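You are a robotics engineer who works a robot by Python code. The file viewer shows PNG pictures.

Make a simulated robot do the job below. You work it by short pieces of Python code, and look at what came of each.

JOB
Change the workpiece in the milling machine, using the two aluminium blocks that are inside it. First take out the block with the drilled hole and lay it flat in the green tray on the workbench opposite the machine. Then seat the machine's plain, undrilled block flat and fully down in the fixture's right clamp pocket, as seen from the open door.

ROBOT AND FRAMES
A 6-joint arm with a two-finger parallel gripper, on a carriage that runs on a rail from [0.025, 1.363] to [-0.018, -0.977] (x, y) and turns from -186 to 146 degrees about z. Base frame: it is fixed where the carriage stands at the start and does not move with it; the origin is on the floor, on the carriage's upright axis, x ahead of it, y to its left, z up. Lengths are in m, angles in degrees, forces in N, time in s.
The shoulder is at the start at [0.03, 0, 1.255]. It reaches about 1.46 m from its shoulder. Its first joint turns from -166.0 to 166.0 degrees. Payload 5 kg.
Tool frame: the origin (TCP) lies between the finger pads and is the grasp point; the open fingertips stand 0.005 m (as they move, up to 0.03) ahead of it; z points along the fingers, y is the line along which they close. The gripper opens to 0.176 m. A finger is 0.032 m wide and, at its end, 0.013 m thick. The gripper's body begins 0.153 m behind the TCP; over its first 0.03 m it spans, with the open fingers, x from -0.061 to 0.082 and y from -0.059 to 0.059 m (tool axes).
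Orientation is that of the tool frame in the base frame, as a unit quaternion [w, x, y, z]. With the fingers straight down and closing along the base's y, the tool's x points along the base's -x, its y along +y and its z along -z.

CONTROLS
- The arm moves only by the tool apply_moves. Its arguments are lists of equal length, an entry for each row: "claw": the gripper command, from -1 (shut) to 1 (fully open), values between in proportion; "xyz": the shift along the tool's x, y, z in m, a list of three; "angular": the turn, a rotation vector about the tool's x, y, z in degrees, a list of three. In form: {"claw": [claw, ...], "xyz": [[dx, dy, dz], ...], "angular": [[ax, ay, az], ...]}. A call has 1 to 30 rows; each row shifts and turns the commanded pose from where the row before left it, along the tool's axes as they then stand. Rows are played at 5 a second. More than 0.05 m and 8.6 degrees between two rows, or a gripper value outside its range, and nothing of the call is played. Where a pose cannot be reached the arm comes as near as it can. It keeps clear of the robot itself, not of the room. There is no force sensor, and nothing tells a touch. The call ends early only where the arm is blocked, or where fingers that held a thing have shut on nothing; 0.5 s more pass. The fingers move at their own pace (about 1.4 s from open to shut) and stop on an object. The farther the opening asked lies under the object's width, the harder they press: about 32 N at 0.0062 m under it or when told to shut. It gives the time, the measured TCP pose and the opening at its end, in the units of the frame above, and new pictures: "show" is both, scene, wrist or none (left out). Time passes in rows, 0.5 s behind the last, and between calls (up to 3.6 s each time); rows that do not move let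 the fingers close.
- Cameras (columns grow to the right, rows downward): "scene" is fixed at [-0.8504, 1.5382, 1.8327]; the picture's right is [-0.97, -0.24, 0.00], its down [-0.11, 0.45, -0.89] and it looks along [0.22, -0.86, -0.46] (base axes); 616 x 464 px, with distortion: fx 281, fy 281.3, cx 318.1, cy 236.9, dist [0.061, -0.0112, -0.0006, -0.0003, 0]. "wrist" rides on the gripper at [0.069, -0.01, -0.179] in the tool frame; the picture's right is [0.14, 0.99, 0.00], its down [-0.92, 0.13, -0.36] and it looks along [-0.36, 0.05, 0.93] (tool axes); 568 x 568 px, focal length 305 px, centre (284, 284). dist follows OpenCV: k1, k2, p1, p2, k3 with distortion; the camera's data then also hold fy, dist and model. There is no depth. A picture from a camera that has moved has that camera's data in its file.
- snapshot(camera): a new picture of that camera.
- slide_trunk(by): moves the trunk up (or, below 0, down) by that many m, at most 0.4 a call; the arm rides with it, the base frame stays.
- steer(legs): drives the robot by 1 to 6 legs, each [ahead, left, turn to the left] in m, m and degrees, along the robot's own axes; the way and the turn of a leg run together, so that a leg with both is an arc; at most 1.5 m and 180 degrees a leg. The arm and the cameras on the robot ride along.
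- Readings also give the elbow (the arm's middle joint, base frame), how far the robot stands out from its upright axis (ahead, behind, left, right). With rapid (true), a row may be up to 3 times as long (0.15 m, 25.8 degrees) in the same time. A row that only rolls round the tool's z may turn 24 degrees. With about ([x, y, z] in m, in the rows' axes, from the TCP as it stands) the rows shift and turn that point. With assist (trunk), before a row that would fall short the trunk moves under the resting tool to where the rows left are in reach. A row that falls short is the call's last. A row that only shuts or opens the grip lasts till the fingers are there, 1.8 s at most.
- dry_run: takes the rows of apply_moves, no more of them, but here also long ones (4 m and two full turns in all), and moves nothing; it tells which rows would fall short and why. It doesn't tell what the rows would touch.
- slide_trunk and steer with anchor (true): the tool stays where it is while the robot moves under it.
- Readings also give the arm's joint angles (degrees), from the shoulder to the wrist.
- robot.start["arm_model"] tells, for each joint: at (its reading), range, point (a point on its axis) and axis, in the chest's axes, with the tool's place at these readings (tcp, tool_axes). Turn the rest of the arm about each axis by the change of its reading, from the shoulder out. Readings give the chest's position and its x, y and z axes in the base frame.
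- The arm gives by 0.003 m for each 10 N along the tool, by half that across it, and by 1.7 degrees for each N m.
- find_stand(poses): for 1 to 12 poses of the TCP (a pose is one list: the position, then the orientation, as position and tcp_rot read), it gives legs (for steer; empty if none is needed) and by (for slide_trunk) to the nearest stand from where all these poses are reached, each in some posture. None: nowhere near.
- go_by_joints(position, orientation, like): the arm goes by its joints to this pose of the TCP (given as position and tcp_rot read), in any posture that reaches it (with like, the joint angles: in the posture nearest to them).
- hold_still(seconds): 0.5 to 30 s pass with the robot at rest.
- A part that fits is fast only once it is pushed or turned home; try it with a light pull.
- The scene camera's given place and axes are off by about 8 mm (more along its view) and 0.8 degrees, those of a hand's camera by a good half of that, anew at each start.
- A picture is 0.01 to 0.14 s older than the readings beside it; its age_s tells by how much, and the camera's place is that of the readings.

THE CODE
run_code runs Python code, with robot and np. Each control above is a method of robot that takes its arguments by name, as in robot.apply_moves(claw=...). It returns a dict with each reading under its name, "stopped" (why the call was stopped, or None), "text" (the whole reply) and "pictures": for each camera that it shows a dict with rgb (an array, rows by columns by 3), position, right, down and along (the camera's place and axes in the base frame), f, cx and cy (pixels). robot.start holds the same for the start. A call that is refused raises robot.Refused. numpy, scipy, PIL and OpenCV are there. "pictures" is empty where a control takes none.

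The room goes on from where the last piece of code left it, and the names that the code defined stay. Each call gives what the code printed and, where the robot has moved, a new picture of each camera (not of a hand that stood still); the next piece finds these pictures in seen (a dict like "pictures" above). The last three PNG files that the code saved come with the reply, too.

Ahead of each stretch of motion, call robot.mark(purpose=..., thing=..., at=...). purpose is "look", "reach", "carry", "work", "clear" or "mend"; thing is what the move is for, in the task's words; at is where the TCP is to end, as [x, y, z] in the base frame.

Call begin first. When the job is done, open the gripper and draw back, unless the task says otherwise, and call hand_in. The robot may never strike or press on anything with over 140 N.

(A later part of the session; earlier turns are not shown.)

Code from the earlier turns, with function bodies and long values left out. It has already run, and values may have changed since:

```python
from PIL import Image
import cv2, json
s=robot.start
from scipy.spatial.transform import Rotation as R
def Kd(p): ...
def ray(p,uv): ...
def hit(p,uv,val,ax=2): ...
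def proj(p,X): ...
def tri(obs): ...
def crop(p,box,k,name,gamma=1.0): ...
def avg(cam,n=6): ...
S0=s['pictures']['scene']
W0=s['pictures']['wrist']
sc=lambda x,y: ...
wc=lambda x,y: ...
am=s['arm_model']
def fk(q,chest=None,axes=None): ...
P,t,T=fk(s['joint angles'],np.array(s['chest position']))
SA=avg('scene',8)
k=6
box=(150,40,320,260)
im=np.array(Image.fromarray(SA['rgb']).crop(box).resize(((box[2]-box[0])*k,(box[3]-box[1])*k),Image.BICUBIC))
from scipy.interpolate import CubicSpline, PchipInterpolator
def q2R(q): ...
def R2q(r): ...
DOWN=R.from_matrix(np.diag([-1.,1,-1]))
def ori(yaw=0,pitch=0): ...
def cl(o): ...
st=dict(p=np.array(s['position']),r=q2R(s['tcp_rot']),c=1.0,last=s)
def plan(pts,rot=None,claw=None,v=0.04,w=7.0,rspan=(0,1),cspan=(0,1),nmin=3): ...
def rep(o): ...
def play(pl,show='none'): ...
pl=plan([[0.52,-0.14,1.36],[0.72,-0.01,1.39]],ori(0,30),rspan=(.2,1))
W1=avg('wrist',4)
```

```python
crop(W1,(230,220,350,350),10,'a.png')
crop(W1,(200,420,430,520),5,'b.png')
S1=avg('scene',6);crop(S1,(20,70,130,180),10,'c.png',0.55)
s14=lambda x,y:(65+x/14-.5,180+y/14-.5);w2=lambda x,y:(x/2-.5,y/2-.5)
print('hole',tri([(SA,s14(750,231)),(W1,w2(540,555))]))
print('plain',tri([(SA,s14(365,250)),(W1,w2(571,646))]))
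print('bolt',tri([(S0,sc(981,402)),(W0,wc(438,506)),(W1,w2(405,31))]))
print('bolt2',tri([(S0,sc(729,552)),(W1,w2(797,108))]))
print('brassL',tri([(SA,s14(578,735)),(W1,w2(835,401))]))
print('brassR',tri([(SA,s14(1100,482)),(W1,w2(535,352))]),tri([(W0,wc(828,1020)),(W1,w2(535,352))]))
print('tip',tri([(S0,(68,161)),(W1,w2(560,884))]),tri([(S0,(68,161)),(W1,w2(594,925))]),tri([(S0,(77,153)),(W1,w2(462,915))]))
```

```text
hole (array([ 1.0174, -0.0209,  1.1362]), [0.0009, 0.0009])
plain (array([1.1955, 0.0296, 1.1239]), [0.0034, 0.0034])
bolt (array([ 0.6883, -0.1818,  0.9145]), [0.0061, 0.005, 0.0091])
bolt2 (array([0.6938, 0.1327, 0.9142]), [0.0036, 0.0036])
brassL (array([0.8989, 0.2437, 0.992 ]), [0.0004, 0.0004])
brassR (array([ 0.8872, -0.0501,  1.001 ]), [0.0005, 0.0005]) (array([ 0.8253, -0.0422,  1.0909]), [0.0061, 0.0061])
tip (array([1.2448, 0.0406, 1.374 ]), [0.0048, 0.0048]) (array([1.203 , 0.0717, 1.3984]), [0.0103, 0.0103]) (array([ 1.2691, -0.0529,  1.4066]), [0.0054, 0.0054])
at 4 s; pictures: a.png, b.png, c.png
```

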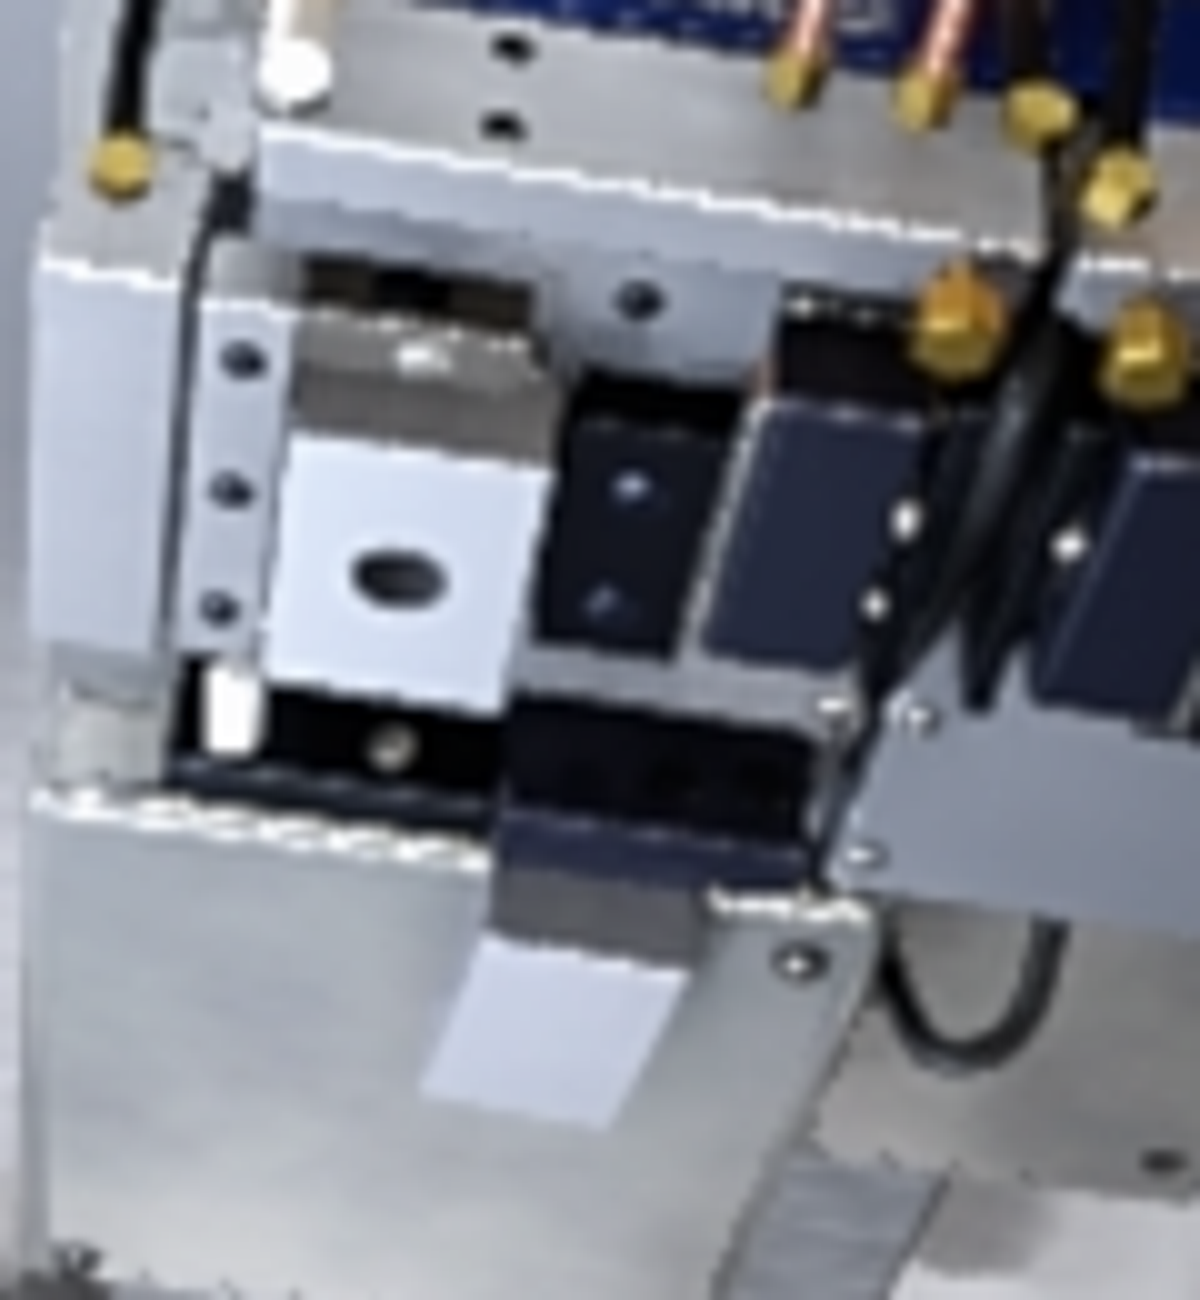

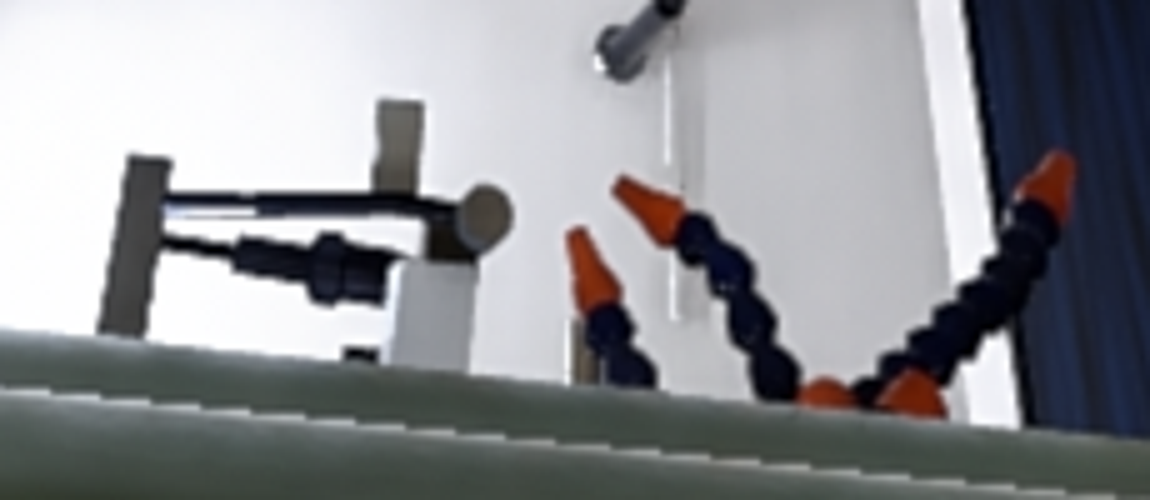

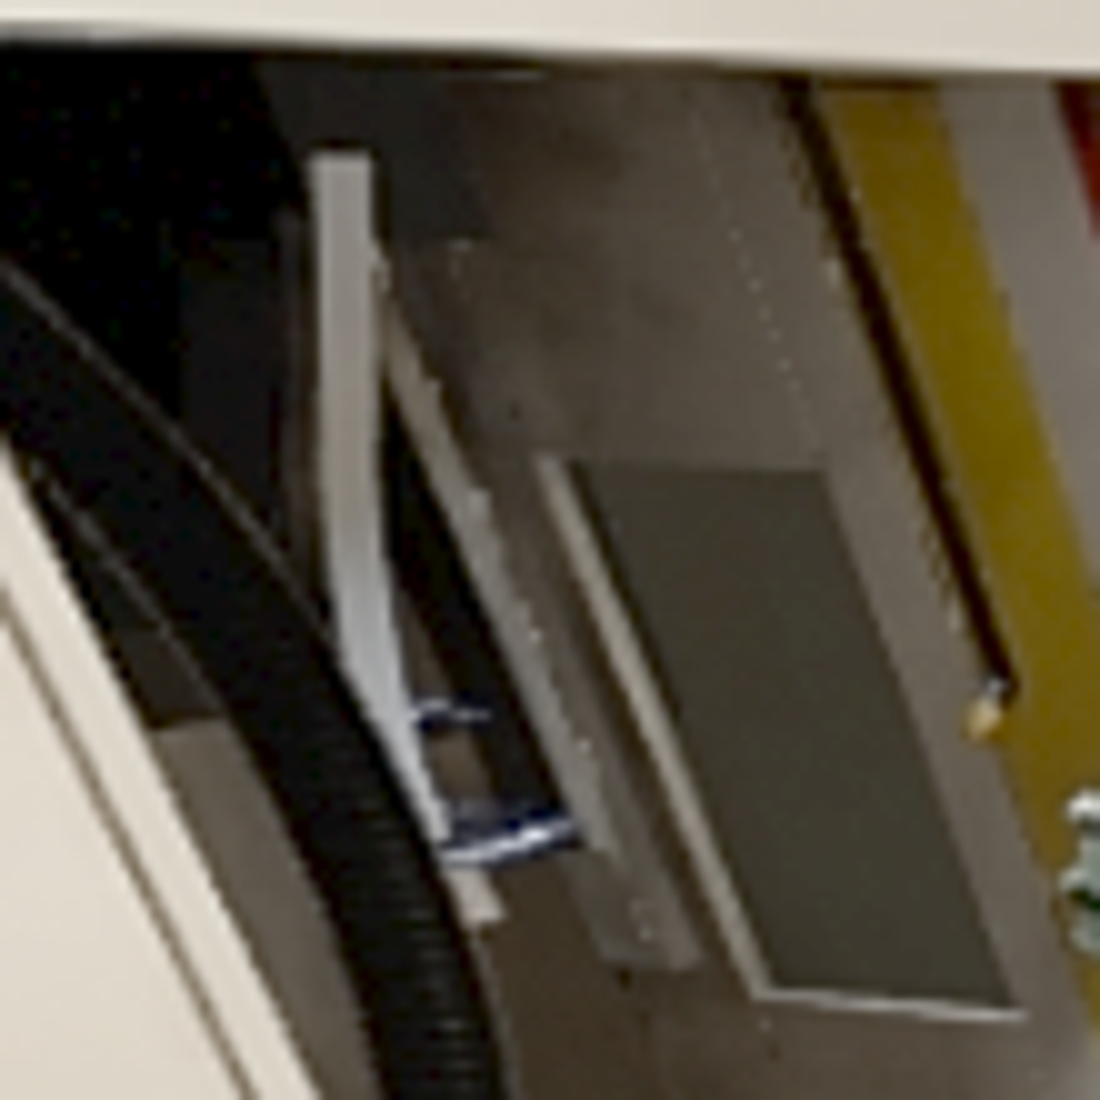

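```python
w10=lambda x,y:(230+x/10-.5,220+y/10-.5)
for nm,z,cs in (('drilled',1.136,[(292,432),(552,468),(500,714),(262,680)]),('plain',1.124,[(485,935),(690,970),(607,1130),(420,1092)])):
    C=np.array([hit(W1,w10(*c),z) for c in cs]);print(nm,C,np.linalg.norm(np.roll(C,-1,0)-C,axis=1))
for y in (0.03,0.06): print('bar',[hit(S1,(20+u/10,70+v/10),y,1) for u,v in [(370,155),(385,540),(405,690),(450,835)]])
def toolcam(p,o):
    r=q2R(o['tcp_rot']).inv();q=dict(p);q['position']=r.apply(p['position']-np.array(o['position']))
    for k in ('right','down','along'): q[k]=r.apply(p[k])
    return q
T1=toolcam(W1,st['last']);T0=toolcam(W0,s)
print({k:T1[k] for k in ('position','right','down','along')});print({k:T0[k] for k in ('position','right','down','along')})
for uv,y in (((429,279.5),.088),((413.5,322),.088),((148,239),-.088),((149,286),-.088)): print(hit(T1,uv,y,1))
for x in (1.0,1.1,1.2): print([hit(W1,uv,x,0) for uv in [(315,466),(324,456),(412,451),(375,498)]])
```

```text
drilled [[ 0.9804 -0.0438  1.136 ]
 [ 0.9809  0.0038  1.136 ]
 [ 1.0552  0.002   1.136 ]
 [ 1.054  -0.0461  1.136 ]] [0.0476 0.0743 0.0481 0.0736]
plain [[ 1.1528  0.0078  1.124 ]
 [ 1.1567  0.0557  1.124 ]
 [ 1.2324  0.0464  1.124 ]
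 [ 1.2251 -0.0011  1.124 ]] [0.0481 0.0763 0.0481 0.0729]
bar [array([1.1019, 0.03  , 1.8176]), array([1.21  , 0.03  , 1.6063]), array([1.2447, 0.03  , 1.5156]), array([1.2588, 0.03  , 1.4242])]
bar [array([1.0631, 0.06  , 1.8179]), array([1.169 , 0.06  , 1.6108]), array([1.2031, 0.06  , 1.5219]), array([1.2168, 0.06  , 1.4324])]
{'position': array([ 0.0697, -0.0101, -0.1798]), 'right': array([0.136 , 0.9907, 0.0006]), 'down': array([-0.9224,  0.1268, -0.3646]), 'along': array([-0.3613,  0.0491,  0.9312])}
{'position': array([ 0.0682, -0.0097, -0.1811]), 'right': array([ 0.1361,  0.9907, -0.0004]), 'down': array([-0.9236,  0.1267, -0.3621]), 'along': array([-0.3586,  0.0498,  0.9321])}
[ 0.0161  0.088  -0.0025]
[-0.0148  0.088  -0.0009]
[ 0.0155 -0.088   0.0068]
[-0.0161 -0.088   0.0065]
[array([1.    , 0.0655, 1.4442]), array([1.    , 0.077 , 1.4322]), array([1.    , 0.1948, 1.4157]), array([1.    , 0.1383, 1.4711])]
[array([1.1   , 0.085 , 1.4284]), array([1.1   , 0.0992, 1.4136]), array([1.1   , 0.2445, 1.3932]), array([1.1   , 0.1748, 1.4616])]
[array([1.2   , 0.1046, 1.4127]), array([1.2   , 0.1214, 1.395 ]), array([1.2   , 0.2943, 1.3708]), array([1.2   , 0.2114, 1.4521])]
at 4 s; pictures: none, as the robot has not moved
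```

```python
O1=st['last']
pl=plan([[0.90,-0.018,1.31],[1.005,-0.021,1.225]],ori(0,25),claw=cl(0.08))
print(robot.dry_run(**pl['rows'])['text'])
robot.mark(purpose='reach',thing='block with the drilled hole',at=pl['p'].tolist())
O2=play(pl)
W2=avg('wrist',4);crop(W2,(0,0,568,568),2,'a.png',0.8);crop(W2,(190,100,390,300),6,'b.png',0.8)
S2=avg('scene',4);crop(S2,(40,100,190,250),8,'c.png',0.7)
```

```text
every row is in reach
{'stopped': None, 'clock': 6.7, 'position': [1.0061, -0.0212, 1.2269], 'tcp_rot': [0.214, 0.004, 0.977, -0.002], 'opening': 0.0791, 'joint angles': [1.4, 36.3, 0.0, 87.3, 0.9, 31.6, -1.7], 'elbow': [0.4499, -0.0119, 1.7516], 'robot x, y, heading': [-0.0018, -0.0019, -0.2], 'chest position': [0.0003, 0.0, 1.2542]}
 err mm [ 1.1 -0.2  1.9] deg [-0.1245  0.2903 -0.497 ]
at 7 s; pictures: scene, wrist, a.png, b.png, c.png
```

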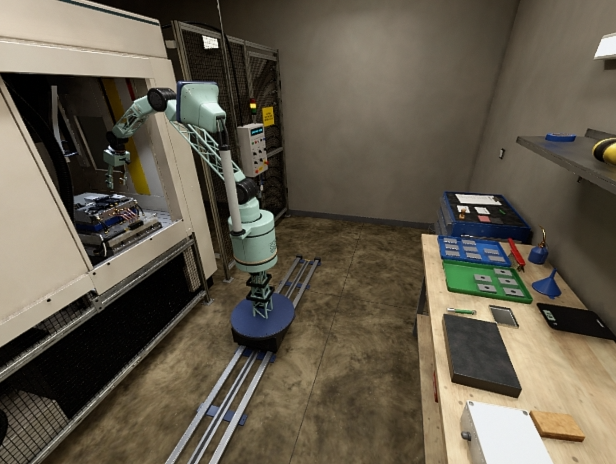

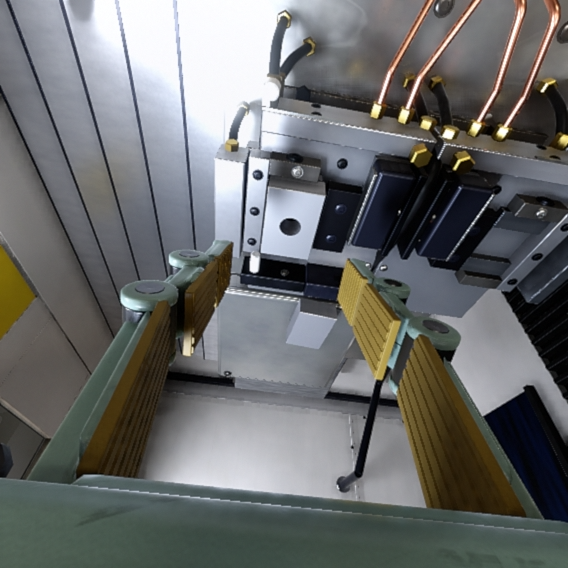

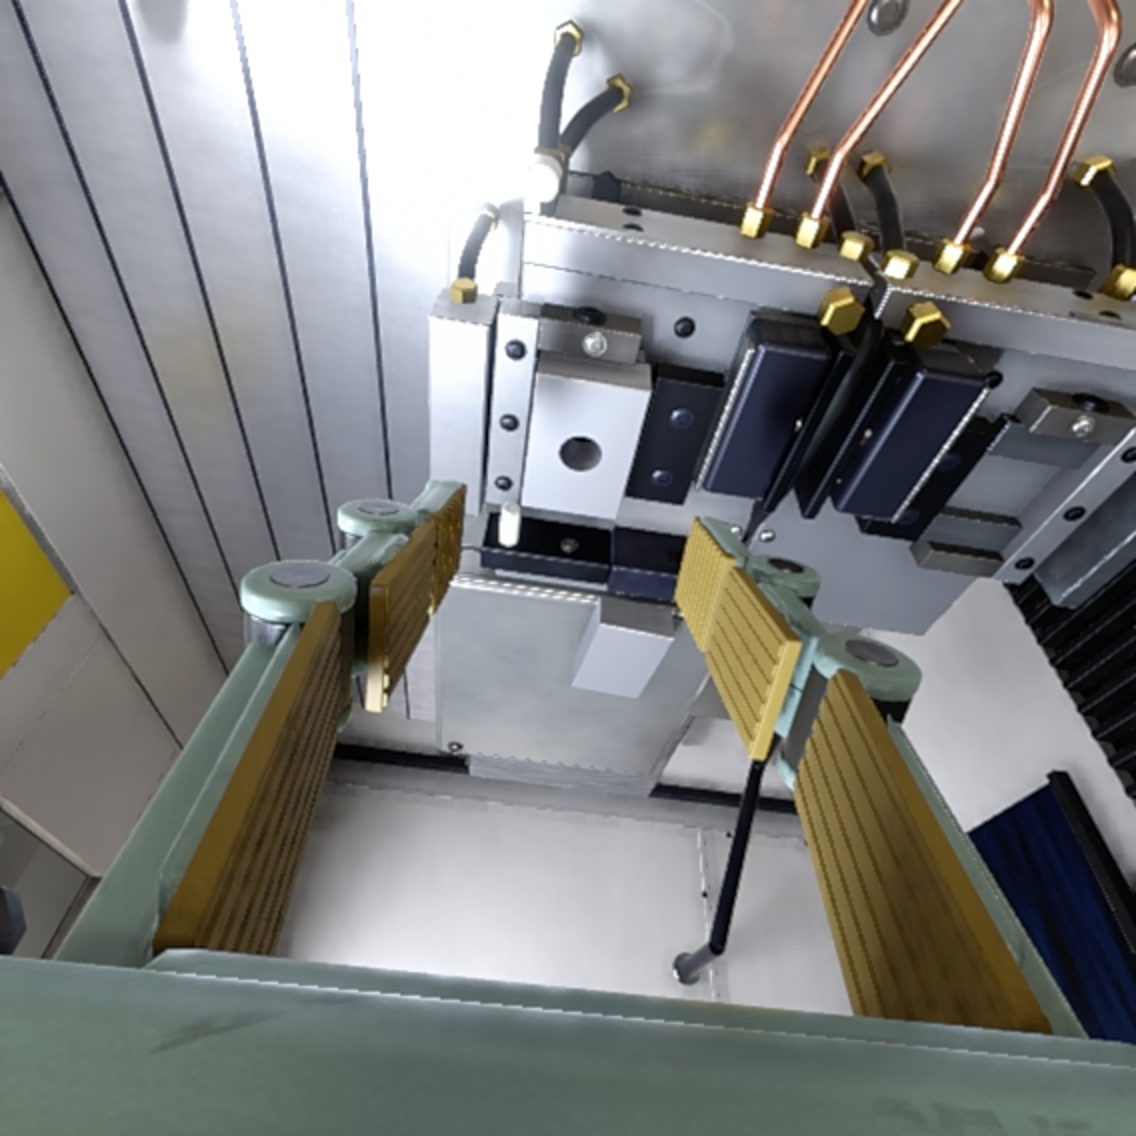

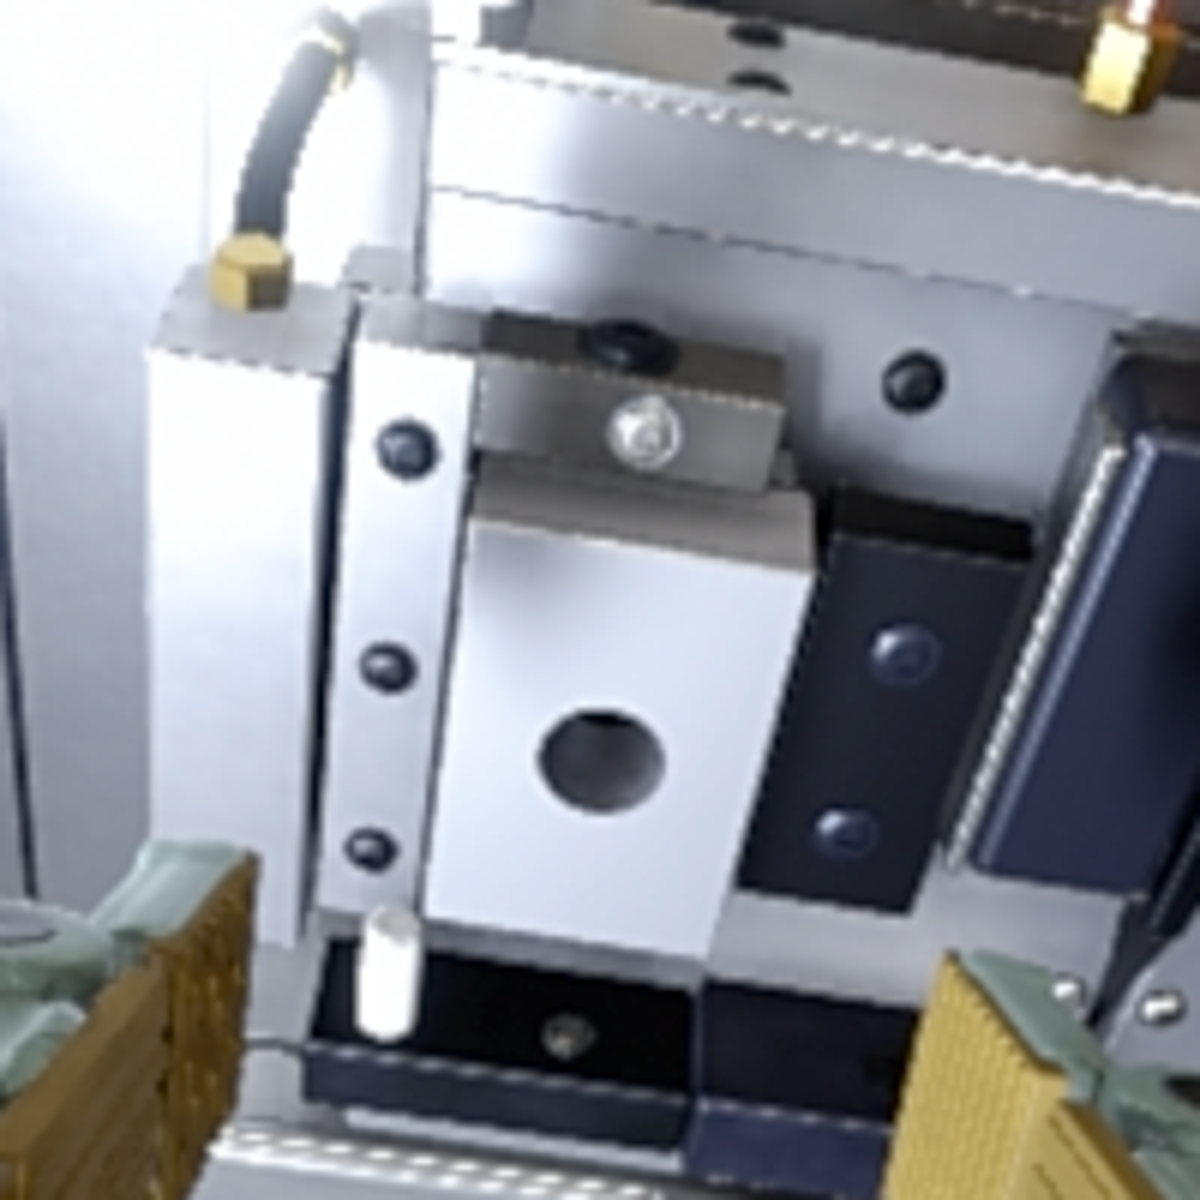

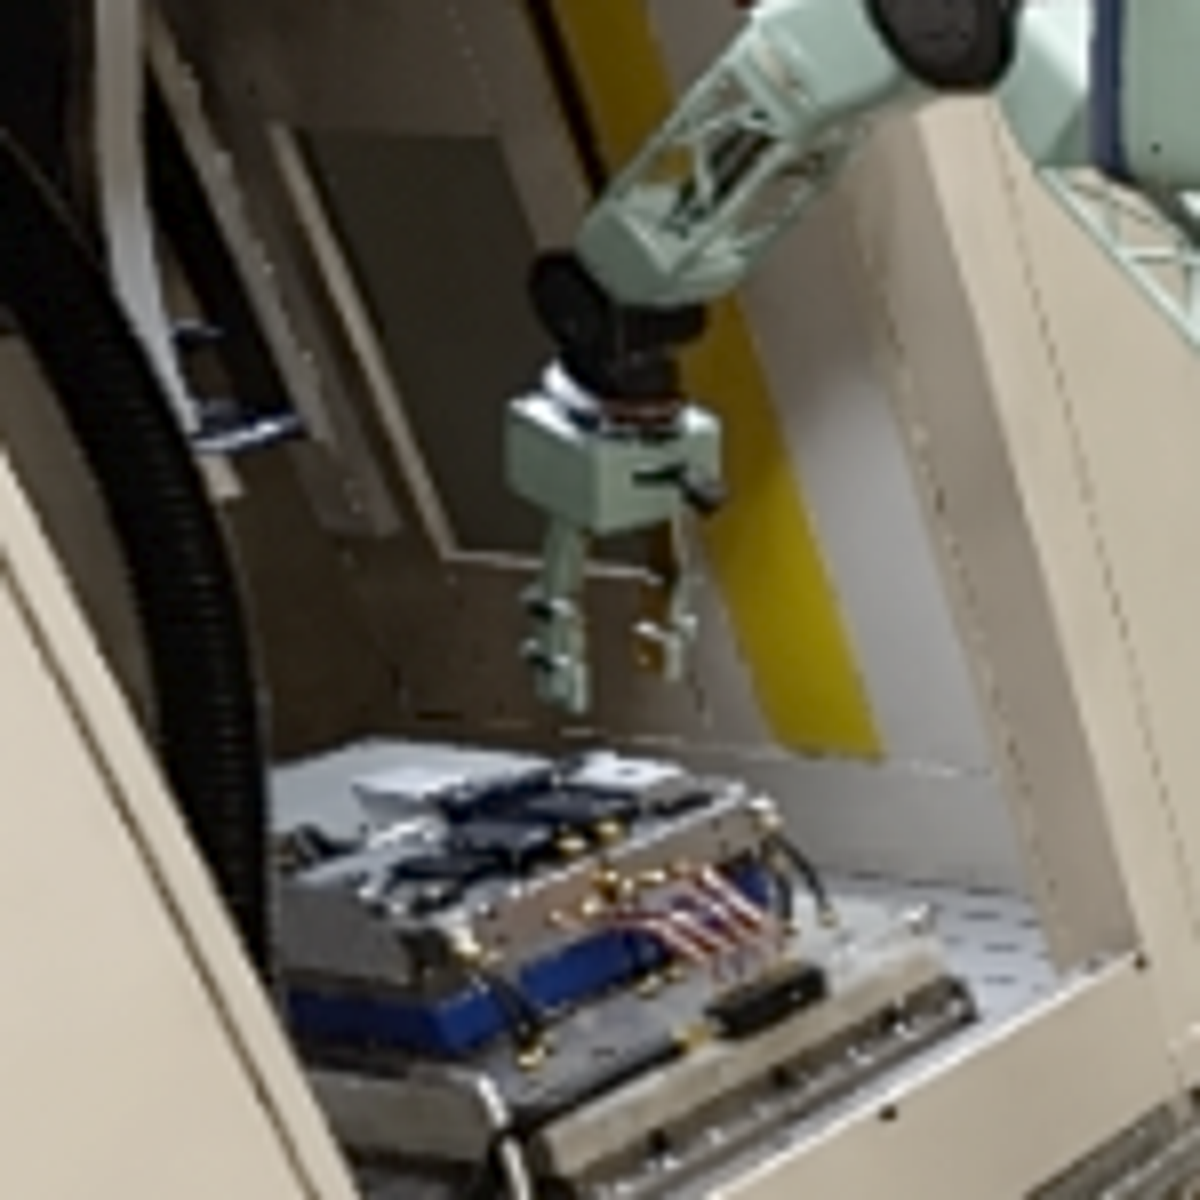

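```python
crop(W2,(200,230,380,360),7,'a.png',0.9)
crop(W2,(430,170,568,320),8,'b.png',0.7)
crop(W1,(340,245,430,320),12,'c.png',0.7)
T2=toolcam(W2,O2);print({k:T2[k] for k in ('position','right','down','along')})
for o in (O1,O2):
    P,t,T=fk(o['joint angles'],np.array(o['chest position']));print(t,R2q(R.from_matrix(T)),o['position'],o['tcp_rot'])
print(robot.snapshot(camera='wrist')['text'])
```

```text
{'position': array([ 0.0683, -0.0095, -0.1796]), 'right': array([ 0.14  ,  0.9901, -0.0041]), 'down': array([-0.9228,  0.1291, -0.3629]), 'along': array([-0.3588,  0.0545,  0.9318])}
[ 0.7213 -0.0097  1.389 ] [0.25536359346771154, 0.0016897322707346446, 0.9668417595712205, -0.0018952269881836327] [0.721, -0.009, 1.3897] [0.255, 0.001, 0.967, -0.002]
[ 1.0072 -0.0211  1.2259] [0.21471247547073183, 0.003043899275515715, 0.9766724923585917, -0.00036086630157921483] [1.0061, -0.0212, 1.2269] [0.214, 0.004, 0.977, -0.002]
taken
at 7 s; pictures: a.png, b.png, c.png
```

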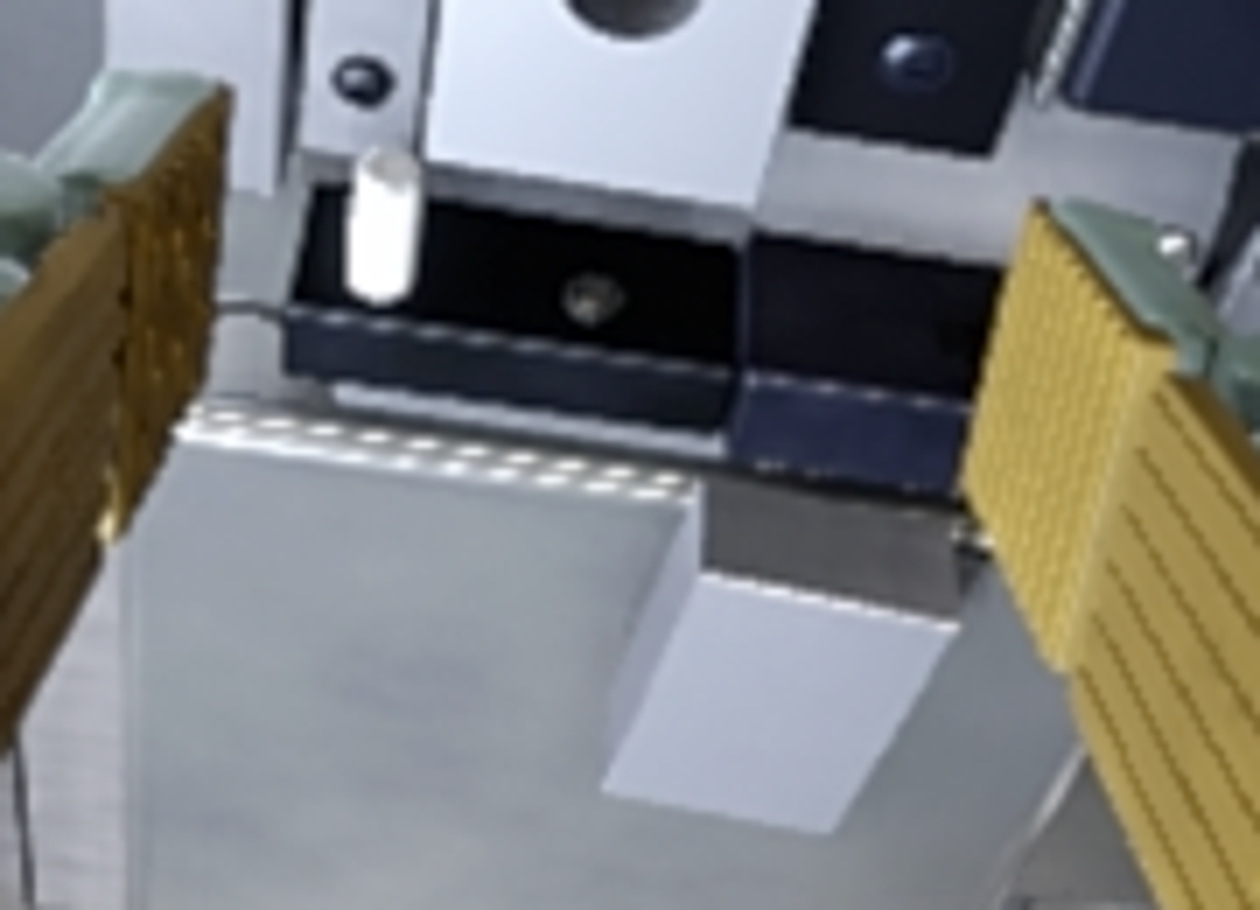

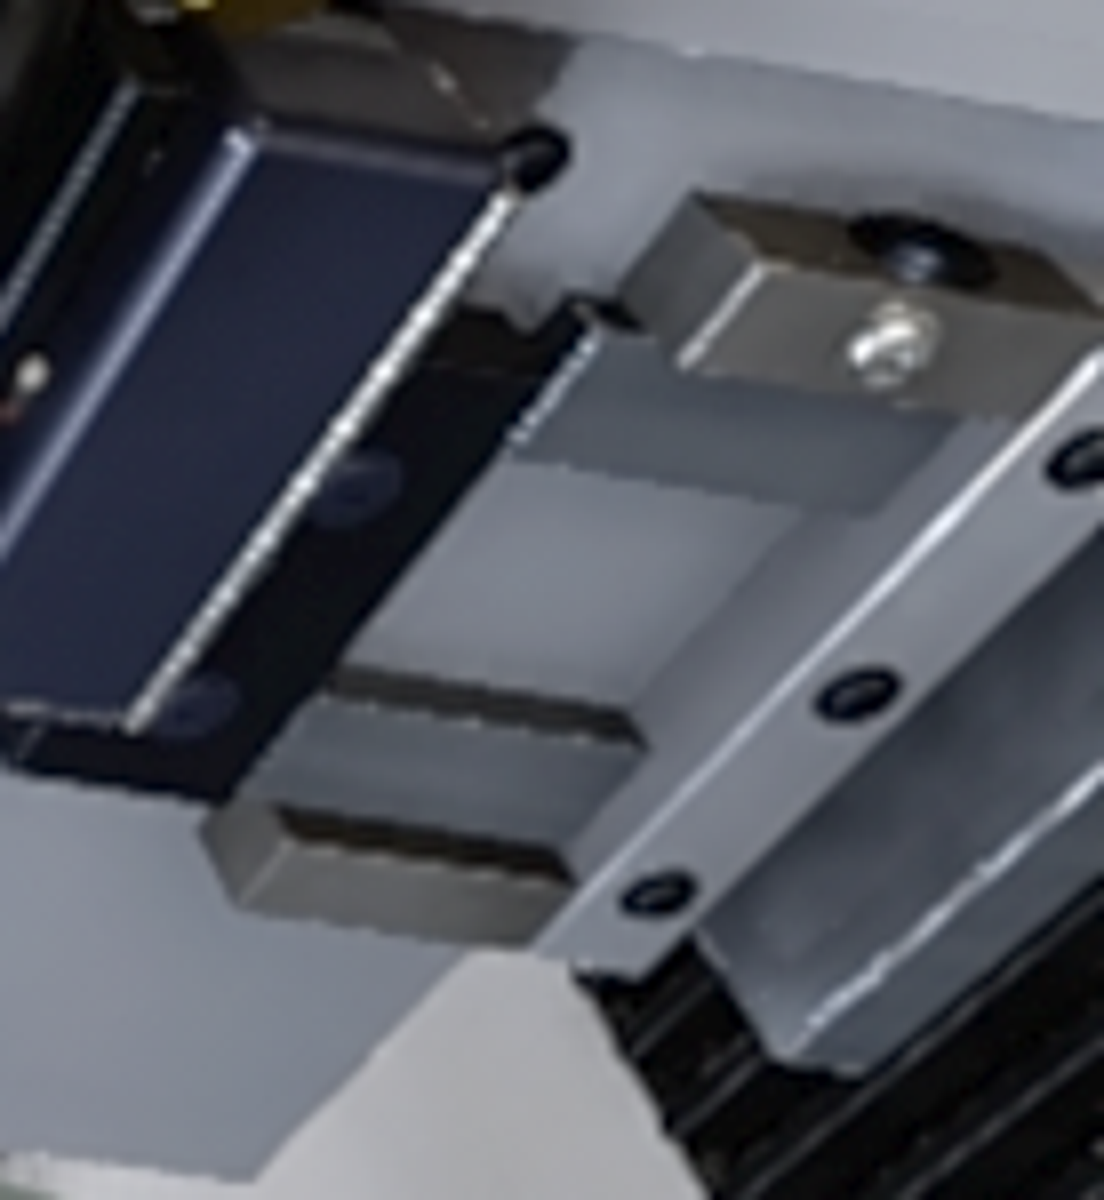

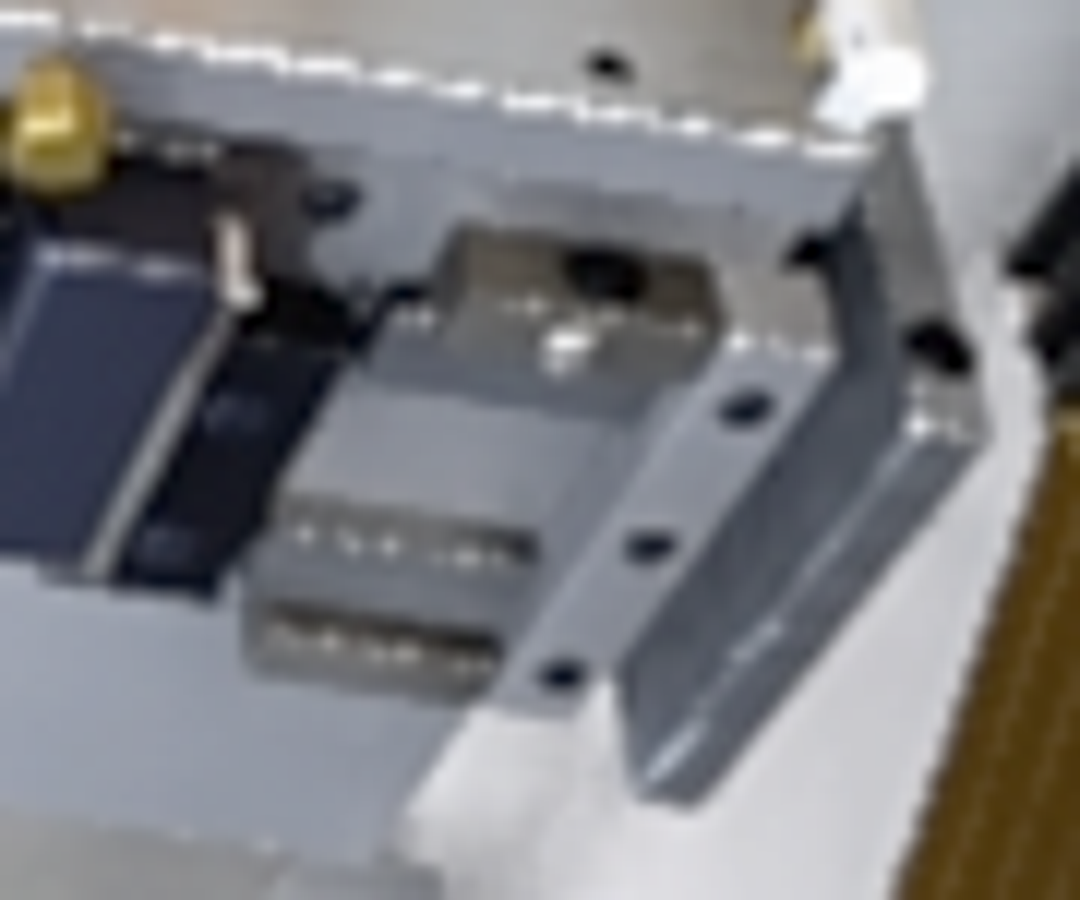

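```python
from scipy.optimize import least_squares
Rn=R.concatenate([R.from_matrix(np.stack([T['right'],T['down'],T['along']],1)) for T in (T0,T1,T2)]).mean();tn=np.array([0.069,-0.01,-0.1795])
def tcp_est(p,o):
    Rc=R.from_matrix(np.stack([p['right'],p['down'],p['along']],1));r1=Rc*Rn.inv();r2=q2R(o['tcp_rot'])
    _,t3,T=fk(o['joint angles'],np.array(o['chest position']),o['chest axes']);r3=R.from_matrix(T)
    r=R.concatenate([r1,r2,r3]).mean([1,1,1.5])
    return (p['position']-r.apply(tn)+np.array(o['position'])+t3*.5)/2.5,r
views={'W0':tcp_est(W0,s),'W1':tcp_est(W1,O1),'W2':tcp_est(W2,O2)};imgs={'W0':W0,'W1':W1,'W2':W2}
def Z(x0,y0,k): return lambda x,y:(x0+x/k-.5,y0+y/k-.5)
a1=Z(230,220,10);a2=Z(190,100,6);b2=Z(200,230,7);c1=Z(340,245,12);c2=Z(430,170,8)
F={}
def add(n,**k): F.setdefault(n,{}).update(k)
for n,u,v in [('d0',(292,432),(471,517)),('d1',(552,468),(811,573)),('d2',(500,714),(707,961)),('d3',(262,680),(424,916)),('hole',(399,579),(601,762)),
 ('rs0',(243,359),(407,450)),('rs1',(231,490),(388,667)),('rs2',(219,608),(371,849)),('js0',(632,487),(903,655)),('js1',(604,603),(845,833)),('bs',(639,300),(913,381)),
 ('ss',(425,358),(645,433)),('r0',(200,302),(356,342)),('r1',(298,315),(476,355)),('st1',(535,343),(781,405)),('j0',(580,420),(832,535)),('j2',(675,660),(910,912)),
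 ('o0',(35,262),(148,352)),('o1',(183,287),(328,376)),('bk',(392,747),(567,1036)),('h0',(512,47),(757,35)),('h1',(502,127),(759,82)),('pin',(232,742),(385,1020)),('cy0',(765,403),(1135,435)),('cy3',(703,652),(975,868))]:
    add(n,W1=a1(*u),W2=a2(*v))
for n,u,v in [('p0',(485,935),(702,578)),('p1',(690,970),(958,627)),('p2',(607,1130),(830,835)),('p3',(420,1092),(601,790)),('bb',(505,810),(748,376))]: add(n,W1=a1(*u),W2=b2(*v))
for n,u,v in [('l1',(651,546),(858,695)),('l2',(562,675),(659,895)),('lss',(567,345),(890,345))]: add(n,W1=c1(*u),W2=c2(*v))
for n,u,v in [('wall',(648,861),(685,968)),('fs',(475,693),(455,747)),('br0',(535,352),(568,38)),('br1',(561,371),(619,92)),('br2',(803,409),(1095,170))]: add(n,W1=w2(*u),W2=w2(*v))
add('hole',S=s14(750,231));add('br0',S=s14(1100,482));add('brL',S=s14(578,735),W1=w2(835,401))
add('bolt',S=sc(981,402),W0=wc(438,506),W1=w2(405,31));add('bolt2',S=sc(729,552),W1=w2(797,108),W0=wc(1002,585))
fing=[(0.0791,[(1,-1,b2(231,88)),(-1,-1,b2(212,365)),(1,1,b2(1033,204)),(-1,1,b2(957,485))]),
      (0.1762,[(1,1,wc(575,319)),(-1,1,wc(518,490)),(1,-1,w2(296,479)),(-1,-1,w2(298,572))])]
def camv(name,x,vn):
    if name=='S':
        p=dict(S0);r=R.from_rotvec(x[9:12])
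        for k in ('right','down','along'): p[k]=r.apply(S0[k])
        p['position']=S0['position']+x[6:9];return p
    if name=='tool': t,r=np.zeros(3),R.identity()
    else:
        i=12+6*vn.index(name);t,r=views[name];t=t+x[i:i+3];r=R.from_rotvec(x[i+3:i+6])*r
    M=(r*R.from_rotvec(x[3:6])*Rn).as_matrix()
    return dict(position=t+r.apply(tn+x[:3]),right=M[:,0],down=M[:,1],along=M[:,2],f=305.,cx=283.5,cy=283.5,tcp=t,rot=r,rgb=imgs[name]['rgb'] if name in imgs else None)
level=[['d0','d1','d2','d3','hole'],['p0','p1','p2','p3'],['rs0','rs1','rs2','l1','l2'],['js0','js1'],['r0','r1'],['j0','j2'],['o0','o1']]
def BA():
    vn=list(views);names=[n for n in F if len(F[n])>1];n0=12+6*len(vn);nf=len(fing)
    x=np.zeros(n0+2*nf+3*len(names));cams={v:camv(v,x,vn) for v in vn+['S']}
    for j,n in enumerate(names): x[n0+2*nf+3*j:][:3]=tri([(cams[v],uv) for v,uv in F[n].items()])[0]
    byv={v:[(j,F[n][v]) for j,n in enumerate(names) if v in F[n]] for v in cams}
    def res(x):
        X=x[n0+2*nf:].reshape(-1,3);r=[x[:3]/.003,x[3:6]/np.radians(.4),x[6:9]/.008,x[9:12]/np.radians(.6)]
        for i in range(len(vn)): r+=[x[12+6*i:][:3]/.0005,x[15+6*i:][:3]/np.radians(.1)]
        for v,l in byv.items():
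            if l: r.append(((proj(camv(v,x,vn),X[[j for j,_ in l]])-np.array([u for _,u in l]))/(.7 if v=='S' else .4)).ravel())
        tc=camv('tool',x,vn)
        for i,(op,l) in enumerate(fing):
            z,dy=x[n0+2*i:][:2];r.append([dy/.0005])
            if op>.17: r.append([(z-.005)/.002])
            r.append(((proj(tc,[[a*.016,b*(op/2+dy),z] for a,b,_ in l])-np.array([u for *_,u in l]))/.7).ravel())
        for g in level:
            z=X[[names.index(n) for n in g],2];r.append((z-z.mean())/.0002)
        return np.concatenate(r)
    sol=least_squares(res,x,loss='soft_l1',f_scale=1.5,x_scale=.001);x=sol.x
    cams={v:camv(v,x,vn) for v in vn+['S','tool']};X=dict(zip(names,x[n0+2*nf:].reshape(-1,3)))
    print('cost',sol.cost,'cam mm',x[:3]*1000,'deg',np.degrees(x[3:6]),'scene',x[6:9]*1000,np.degrees(x[9:12]),'fing',x[n0:n0+2*nf])
    for i,v in enumerate(vn): print(v,x[12+6*i:][:3]*1000,np.degrees(x[15+6*i:][:3]))
    return cams,X,x
cams,X,xs=BA()
for n in X: print(n,X[n],[round(float(np.linalg.norm(proj(cams[v],X[n])[0]-uv)),1) for v,uv in F[n].items()])
```

```text
cost 26.371378950427786 cam mm [ 1.4265 -2.8792  0.2157] deg [ 0.0427 -0.1769 -0.529 ] scene [-0.3217  1.0099 -0.908 ] [0.2654 0.1795 0.2319] fing [0.0267 0.0003 0.0041 0.0005]
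W0 [ 0.1107 -0.0421 -0.0162] [-0.0138 -0.0277 -0.0787]
W1 [-0.0312  0.2238  0.1019] [0.0559 0.0286 0.07  ]
W2 [-0.0775 -0.1815 -0.0818] [-0.0323 -0.0062 -0.0011]
d0 [ 0.9997 -0.0444  1.1194] [0.2, 0.1]
d1 [1.0004 0.0052 1.1194] [0.4, 0.1]
d2 [1.0766 0.0041 1.1194] [0.4, 0.2]
d3 [ 1.0754 -0.0457  1.1194] [0.5, 0.2]
hole [ 1.0382 -0.0202  1.1194] [0.0, 0.0, 0.5]
rs0 [ 0.9993 -0.0557  1.1031] [0.2, 0.1]
rs1 [ 1.0372 -0.0563  1.1031] [0.0, 0.0]
rs2 [ 1.0753 -0.0571  1.1031] [0.0, 0.0]
js0 [1.0217 0.0252 1.1021] [1.0, 0.3]
js1 [1.0579 0.0245 1.1021] [0.8, 0.3]
bs [0.9851 0.0184 1.0859] [0.0, 0.0]
ss [ 0.991  -0.0212  1.1036] [0.0, 0.0]
r0 [ 0.9835 -0.0638  1.1049] [0.3, 0.1]
r1 [ 0.9828 -0.0466  1.1049] [0.4, 0.2]
st1 [ 0.9848 -0.0021  1.1014] [0.7, 0.2]
j0 [1.0034 0.0097 1.102 ] [0.4, 0.2]
j2 [1.0734 0.0404 1.102 ] [0.1, 0.0]
o0 [ 0.9987 -0.0981  1.0859] [0.5, 0.2]
o1 [ 0.9982 -0.0701  1.0859] [0.4, 0.1]
bk [ 1.1121 -0.0168  1.1058] [0.1, 0.1]
h0 [ 0.9495 -0.0126  1.0597] [0.1, 0.0]
h1 [ 0.9487 -0.0128  1.0834] [0.0, 0.0]
pin [ 1.1042 -0.0512  1.1163] [0.1, 0.0]
cy0 [0.9724 0.0426 1.1213] [0.5, 0.2]
cy3 [1.0485 0.0434 1.1193] [0.2, 0.1]
p0 [1.1736 0.0119 1.1115] [0.2, 0.1]
p1 [1.178  0.0614 1.1115] [0.4, 0.2]
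p2 [1.2542 0.0529 1.1115] [0.3, 0.1]
p3 [1.2479 0.003  1.1115] [0.1, 0.1]
bb [1.1125 0.0096 1.1184] [0.1, 0.1]
l1 [1.0429 0.2398 1.1031] [0.0, 0.0]
l2 [1.081  0.2392 1.1032] [0.2, 0.1]
lss [0.9938 0.205  1.1054] [0.0, 0.0]
wall [2.3902 0.4008 1.0464] [0.1, 0.1]
fs [ 1.3967 -0.0867  1.0958] [0.4, 0.2]
br0 [ 0.9036 -0.0522  0.9775] [0.2, 0.1, 0.4]
br1 [ 0.9206 -0.0244  0.9763] [0.0, 0.0]
br2 [0.9183 0.2222 0.9808] [0.1, 0.1]
brL [0.9067 0.2511 0.9765] [0.0, 0.0]
bolt [ 0.6948 -0.1796  0.8996] [0.2, 0.1, 0.1]
bolt2 [0.6988 0.1361 0.8987] [0.2, 0.2, 0.3]
at 7 s; pictures: none, as the robot has not moved
```

```python
from scipy.ndimage import map_coordinates, gaussian_filter
def segs(p,cam,minlen=40,yaw=-1.05,tol=1.0,mask=None):
    g=cv2.cvtColor(p['rgb'],cv2.COLOR_RGB2GRAY)
    L=cv2.createLineSegmentDetector(cv2.LSD_REFINE_STD).detect(g)[0].reshape(-1,4)
    D=R.from_euler('z',yaw,degrees=True).as_matrix().T;out=[]
    for l in L:
        ln=np.hypot(*(l[2:]-l[:2]))
        if ln<minlen or min(l[1],l[3])>470: continue
        n=np.cross(ray(cam,l[:2])[1],ray(cam,l[2:])[1]);n/=np.linalg.norm(n)
        e=np.degrees(np.abs(D@n));k=int(e.argmin())
        if e[k]<tol and np.sort(e)[1]>3: out.append((l,k,ln))
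    return out
LN={v:segs(imgs[v],cams[v]) for v in views}
ims=[]
for v in LN:
    im=imgs[v]['rgb'].copy()
    for l,k,_ in LN[v]: cv2.line(im,tuple(int(a) for a in l[:2]),tuple(int(a) for a in l[2:]),[(255,0,0),(0,255,0),(0,80,255)][k],1)
    ims.append(im)
Image.fromarray(np.hstack(ims)).save('a.png')
def BA(verbose=True):
    vn=list(views);names=[n for n in F if len(F[n])>1];n0=13+6*len(vn);nf=len(fing)
    x=np.zeros(n0+2*nf+3*len(names));x[n0-1]=np.radians(-1.05);cams={v:camv(v,x,vn) for v in vn+['S']}
    for j,n in enumerate(names): x[n0+2*nf+3*j:][:3]=tri([(cams[v],uv) for v,uv in F[n].items()])[0]
    byv={v:[(j,F[n][v]) for j,n in enumerate(names) if v in F[n]] for v in cams}
    def res(x):
        X=x[n0+2*nf:].reshape(-1,3);r=[x[:3]/.003,x[3:6]/np.radians(.4),x[6:9]/.008,x[9:12]/np.radians(.6)]
        for i in range(len(vn)): r+=[x[12+6*i:][:3]/.0005,x[15+6*i:][:3]/np.radians(.1)]
        D=R.from_euler('z',x[n0-1]).as_matrix().T
        for v,l in byv.items():
            c=camv(v,x,vn)
            if l: r.append(((proj(c,X[[j for j,_ in l]])-np.array([u for _,u in l]))/(.7 if v=='S' else .4)).ravel())
            if LN.get(v):
                A=np.array([a for a,_,_ in LN[v]],float);K=[k for _,k,_ in LN[v]]
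                d=D[K]@np.stack([c['right'],c['down'],c['along']],1)
                m=np.c_[((A[:,:2]+A[:,2:])/2-283.5)/305,np.ones(len(A))];e=np.c_[(A[:,:2]-283.5)/305,np.ones(len(A))]
                n=np.cross(m,d);r.append((n*e).sum(1)/np.hypot(n[:,0],n[:,1])*305/.2)
        tc=camv('tool',x,vn)
        for i,(op,l) in enumerate(fing):
            z,dy=x[n0+2*i:][:2];r.append([dy/.0005])
            if op>.17: r.append([(z-.005)/.002])
            r.append(((proj(tc,[[a*.016,b*(op/2+dy),z] for a,b,_ in l])-np.array([u for *_,u in l]))/.7).ravel())
        for g in level:
            z=X[[names.index(n) for n in g],2];r.append((z-z.mean())/.0002)
        return np.concatenate(r)
    sol=least_squares(res,x,loss='soft_l1',f_scale=1.0,x_scale=.001);x=sol.x
    cams={v:camv(v,x,vn) for v in vn+['S','tool']};X=dict(zip(names,x[n0+2*nf:].reshape(-1,3)))
    print('cost',sol.cost,'yaw',np.degrees(x[n0-1]),'cam mm',x[:3]*1000,'deg',np.degrees(x[3:6]),'scene',x[6:9]*1000,np.degrees(x[9:12]),'fing',x[n0:n0+2*nf])
    for i,v in enumerate(vn): print(v,x[12+6*i:][:3]*1000,np.degrees(x[15+6*i:][:3]))
    return cams,X,x
cams,X,xs=BA()
for n in 'd0 d1 d2 d3 hole rs0 rs1 rs2 js0 bs r0 j0 j2 cy0 pin bb p0 p1 p2 p3'.split(): print(n,X[n])
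print('overhead',tri([(cams['S'],(68,161)),(cams['W1'],w2(560,884))]),tri([(cams['S'],(77,153)),(cams['W1'],w2(468,920))]),tri([(cams['S'],(64,153)),(cams['W1'],w2(560,945))]))
```

```text
cost 119.89140806337565 yaw -1.0405556190931187 cam mm [ 1.1177 -3.1168  0.1845] deg [-0.026  -0.0863 -0.5162] scene [-0.2128  0.8611 -0.7708] [0.2635 0.1918 0.2316] fing [0.0266 0.0002 0.0041 0.0005]
W0 [ 0.1514 -0.0638 -0.0158] [ 0.0243  0.0022 -0.0634]
W1 [0.0511 0.2839 0.4018] [0.0312 0.0401 0.0197]
W2 [-0.2116 -0.2015 -0.3642] [-0.0409 -0.0437  0.0158]
d0 [ 0.9996 -0.0443  1.1188]
d1 [1.0004 0.0053 1.1188]
d2 [1.0766 0.0042 1.1188]
d3 [ 1.0753 -0.0457  1.1188]
hole [ 1.0382 -0.0201  1.1188]
rs0 [ 0.9991 -0.0556  1.1029]
rs1 [ 1.0369 -0.0562  1.1029]
rs2 [ 1.0749 -0.057   1.1029]
js0 [1.0219 0.0255 1.1011]
bs [0.9849 0.0185 1.0854]
r0 [ 0.9834 -0.0638  1.1044]
j0 [1.0032 0.0098 1.1016]
j2 [1.0732 0.0406 1.1016]
cy0 [0.9723 0.0427 1.1209]
pin [ 1.1046 -0.0512  1.1152]
bb [1.1125 0.0097 1.1177]
p0 [1.1728 0.012  1.1115]
p1 [1.1773 0.0614 1.1115]
p2 [1.2531 0.0529 1.1115]
p3 [1.2468 0.0031 1.1115]
overhead (array([1.2587, 0.0462, 1.3641]), [0.002, 0.002]) (array([ 1.2745, -0.0416,  1.4007]), [0.0038, 0.0038]) (array([1.2567, 0.0506, 1.4174]), [0.0025, 0.0025])
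at 7 s; pictures: a.png
```

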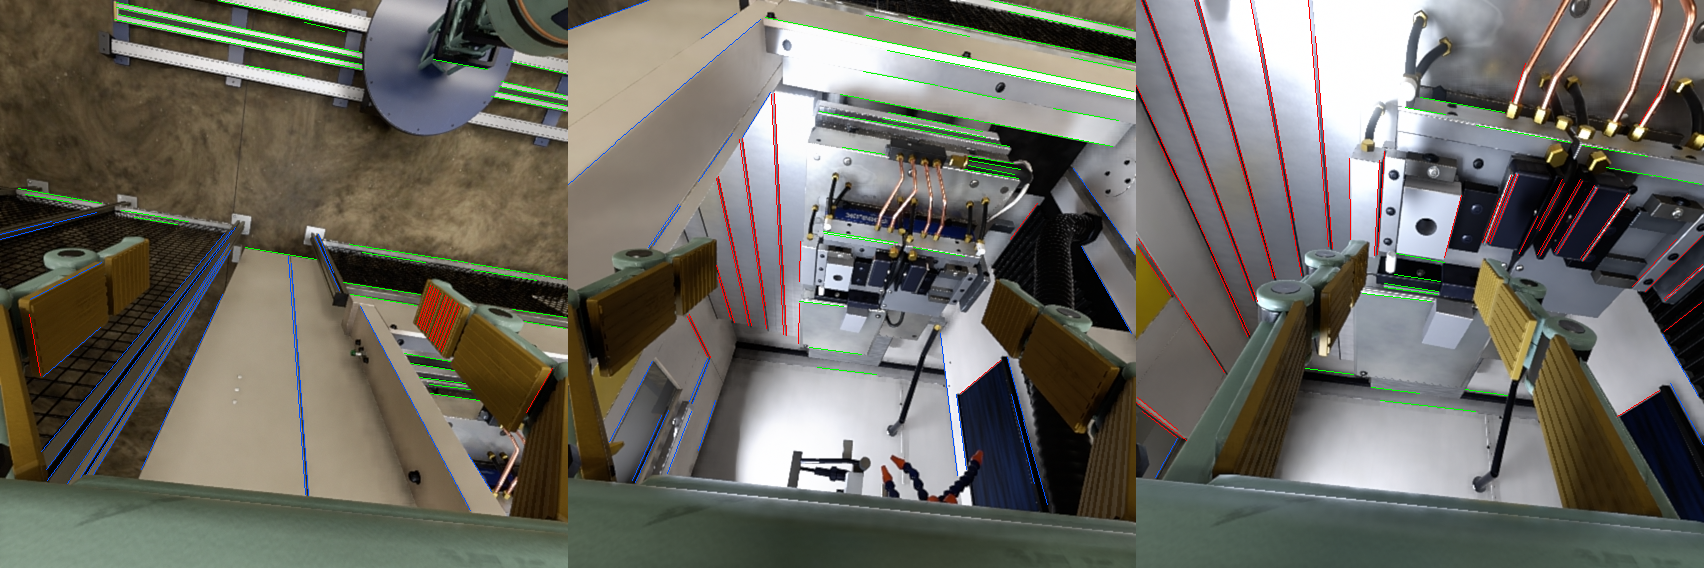

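```python
pl=plan([[1.026,-0.0202,1.18],[1.0335,-0.0201,1.1395]],ori(-1.0,22),claw=cl(0.066),v=0.025,rspan=(0,.7),cspan=(0,.6))
robot.mark(purpose='reach',thing='block with the drilled hole',at=pl['p'].tolist())
O3=play(pl)
W3=avg('wrist',4);crop(W3,(200,170,380,350),7,'a.png',0.9)
def newview(n,p,o):
    views[n]=tcp_est(p,o);imgs[n]=p
    x=np.r_[xs[:12],np.zeros(6)];cams[n]=camv(n,x,[n]);return cams[n]
c=newview('W3',W3,O3);print(c['tcp'],(c['rot']*DOWN.inv()).as_euler('ZYX',degrees=True))
for n in 'd0 d1 d2 d3 hole rs0 rs1 rs2 js0 js1 bs ss r0 r1 st1 bk pin'.split(): print(n,(proj(c,X[n])[0]+.5-[200,170])*7)
```

```text
{'stopped': None, 'clock': 8.6, 'position': [1.0346, -0.02, 1.1409], 'tcp_rot': [0.192, 0.007, 0.981, -0.001], 'opening': 0.0661, 'joint angles': [1.3, 43.2, 0.0, 84.1, 0.3, 30.6, -0.7], 'elbow': [0.5109, -0.0148, 1.6965], 'robot x, y, heading': [-0.0018, -0.0019, -0.2], 'chest position': [0.0003, 0.0, 1.2541]}
 err mm [1.1 0.1 1.4] deg [ 0.0393 -0.1481  0.1904]
[ 1.0341 -0.0205  1.1404] [ -0.7953 -22.114   -0.0314]
d0 [404.4857 315.6559]
d1 [969.0284 400.309 ]
d2 [792.996  975.1902]
d3 [349.2885 912.2664]
hole [623.4621 689.0016]
rs0 [302.5839 202.8319]
rs1 [285.4694 534.8844]
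rs2 [270.1729 798.3388]
js0 [1100.5742  511.5665]
js1 [1001.8234  772.0431]
bs [1120.3408   85.609 ]
ss [690.7378 174.2127]
r0 [209.8447  31.3862]
r1 [411.3393  51.796 ]
st1 [915.4461 128.1528]
bk [ 576.7592 1059.1705]
pin [ 296.7117 1050.316 ]
at 9 s; pictures: scene, wrist, a.png
```

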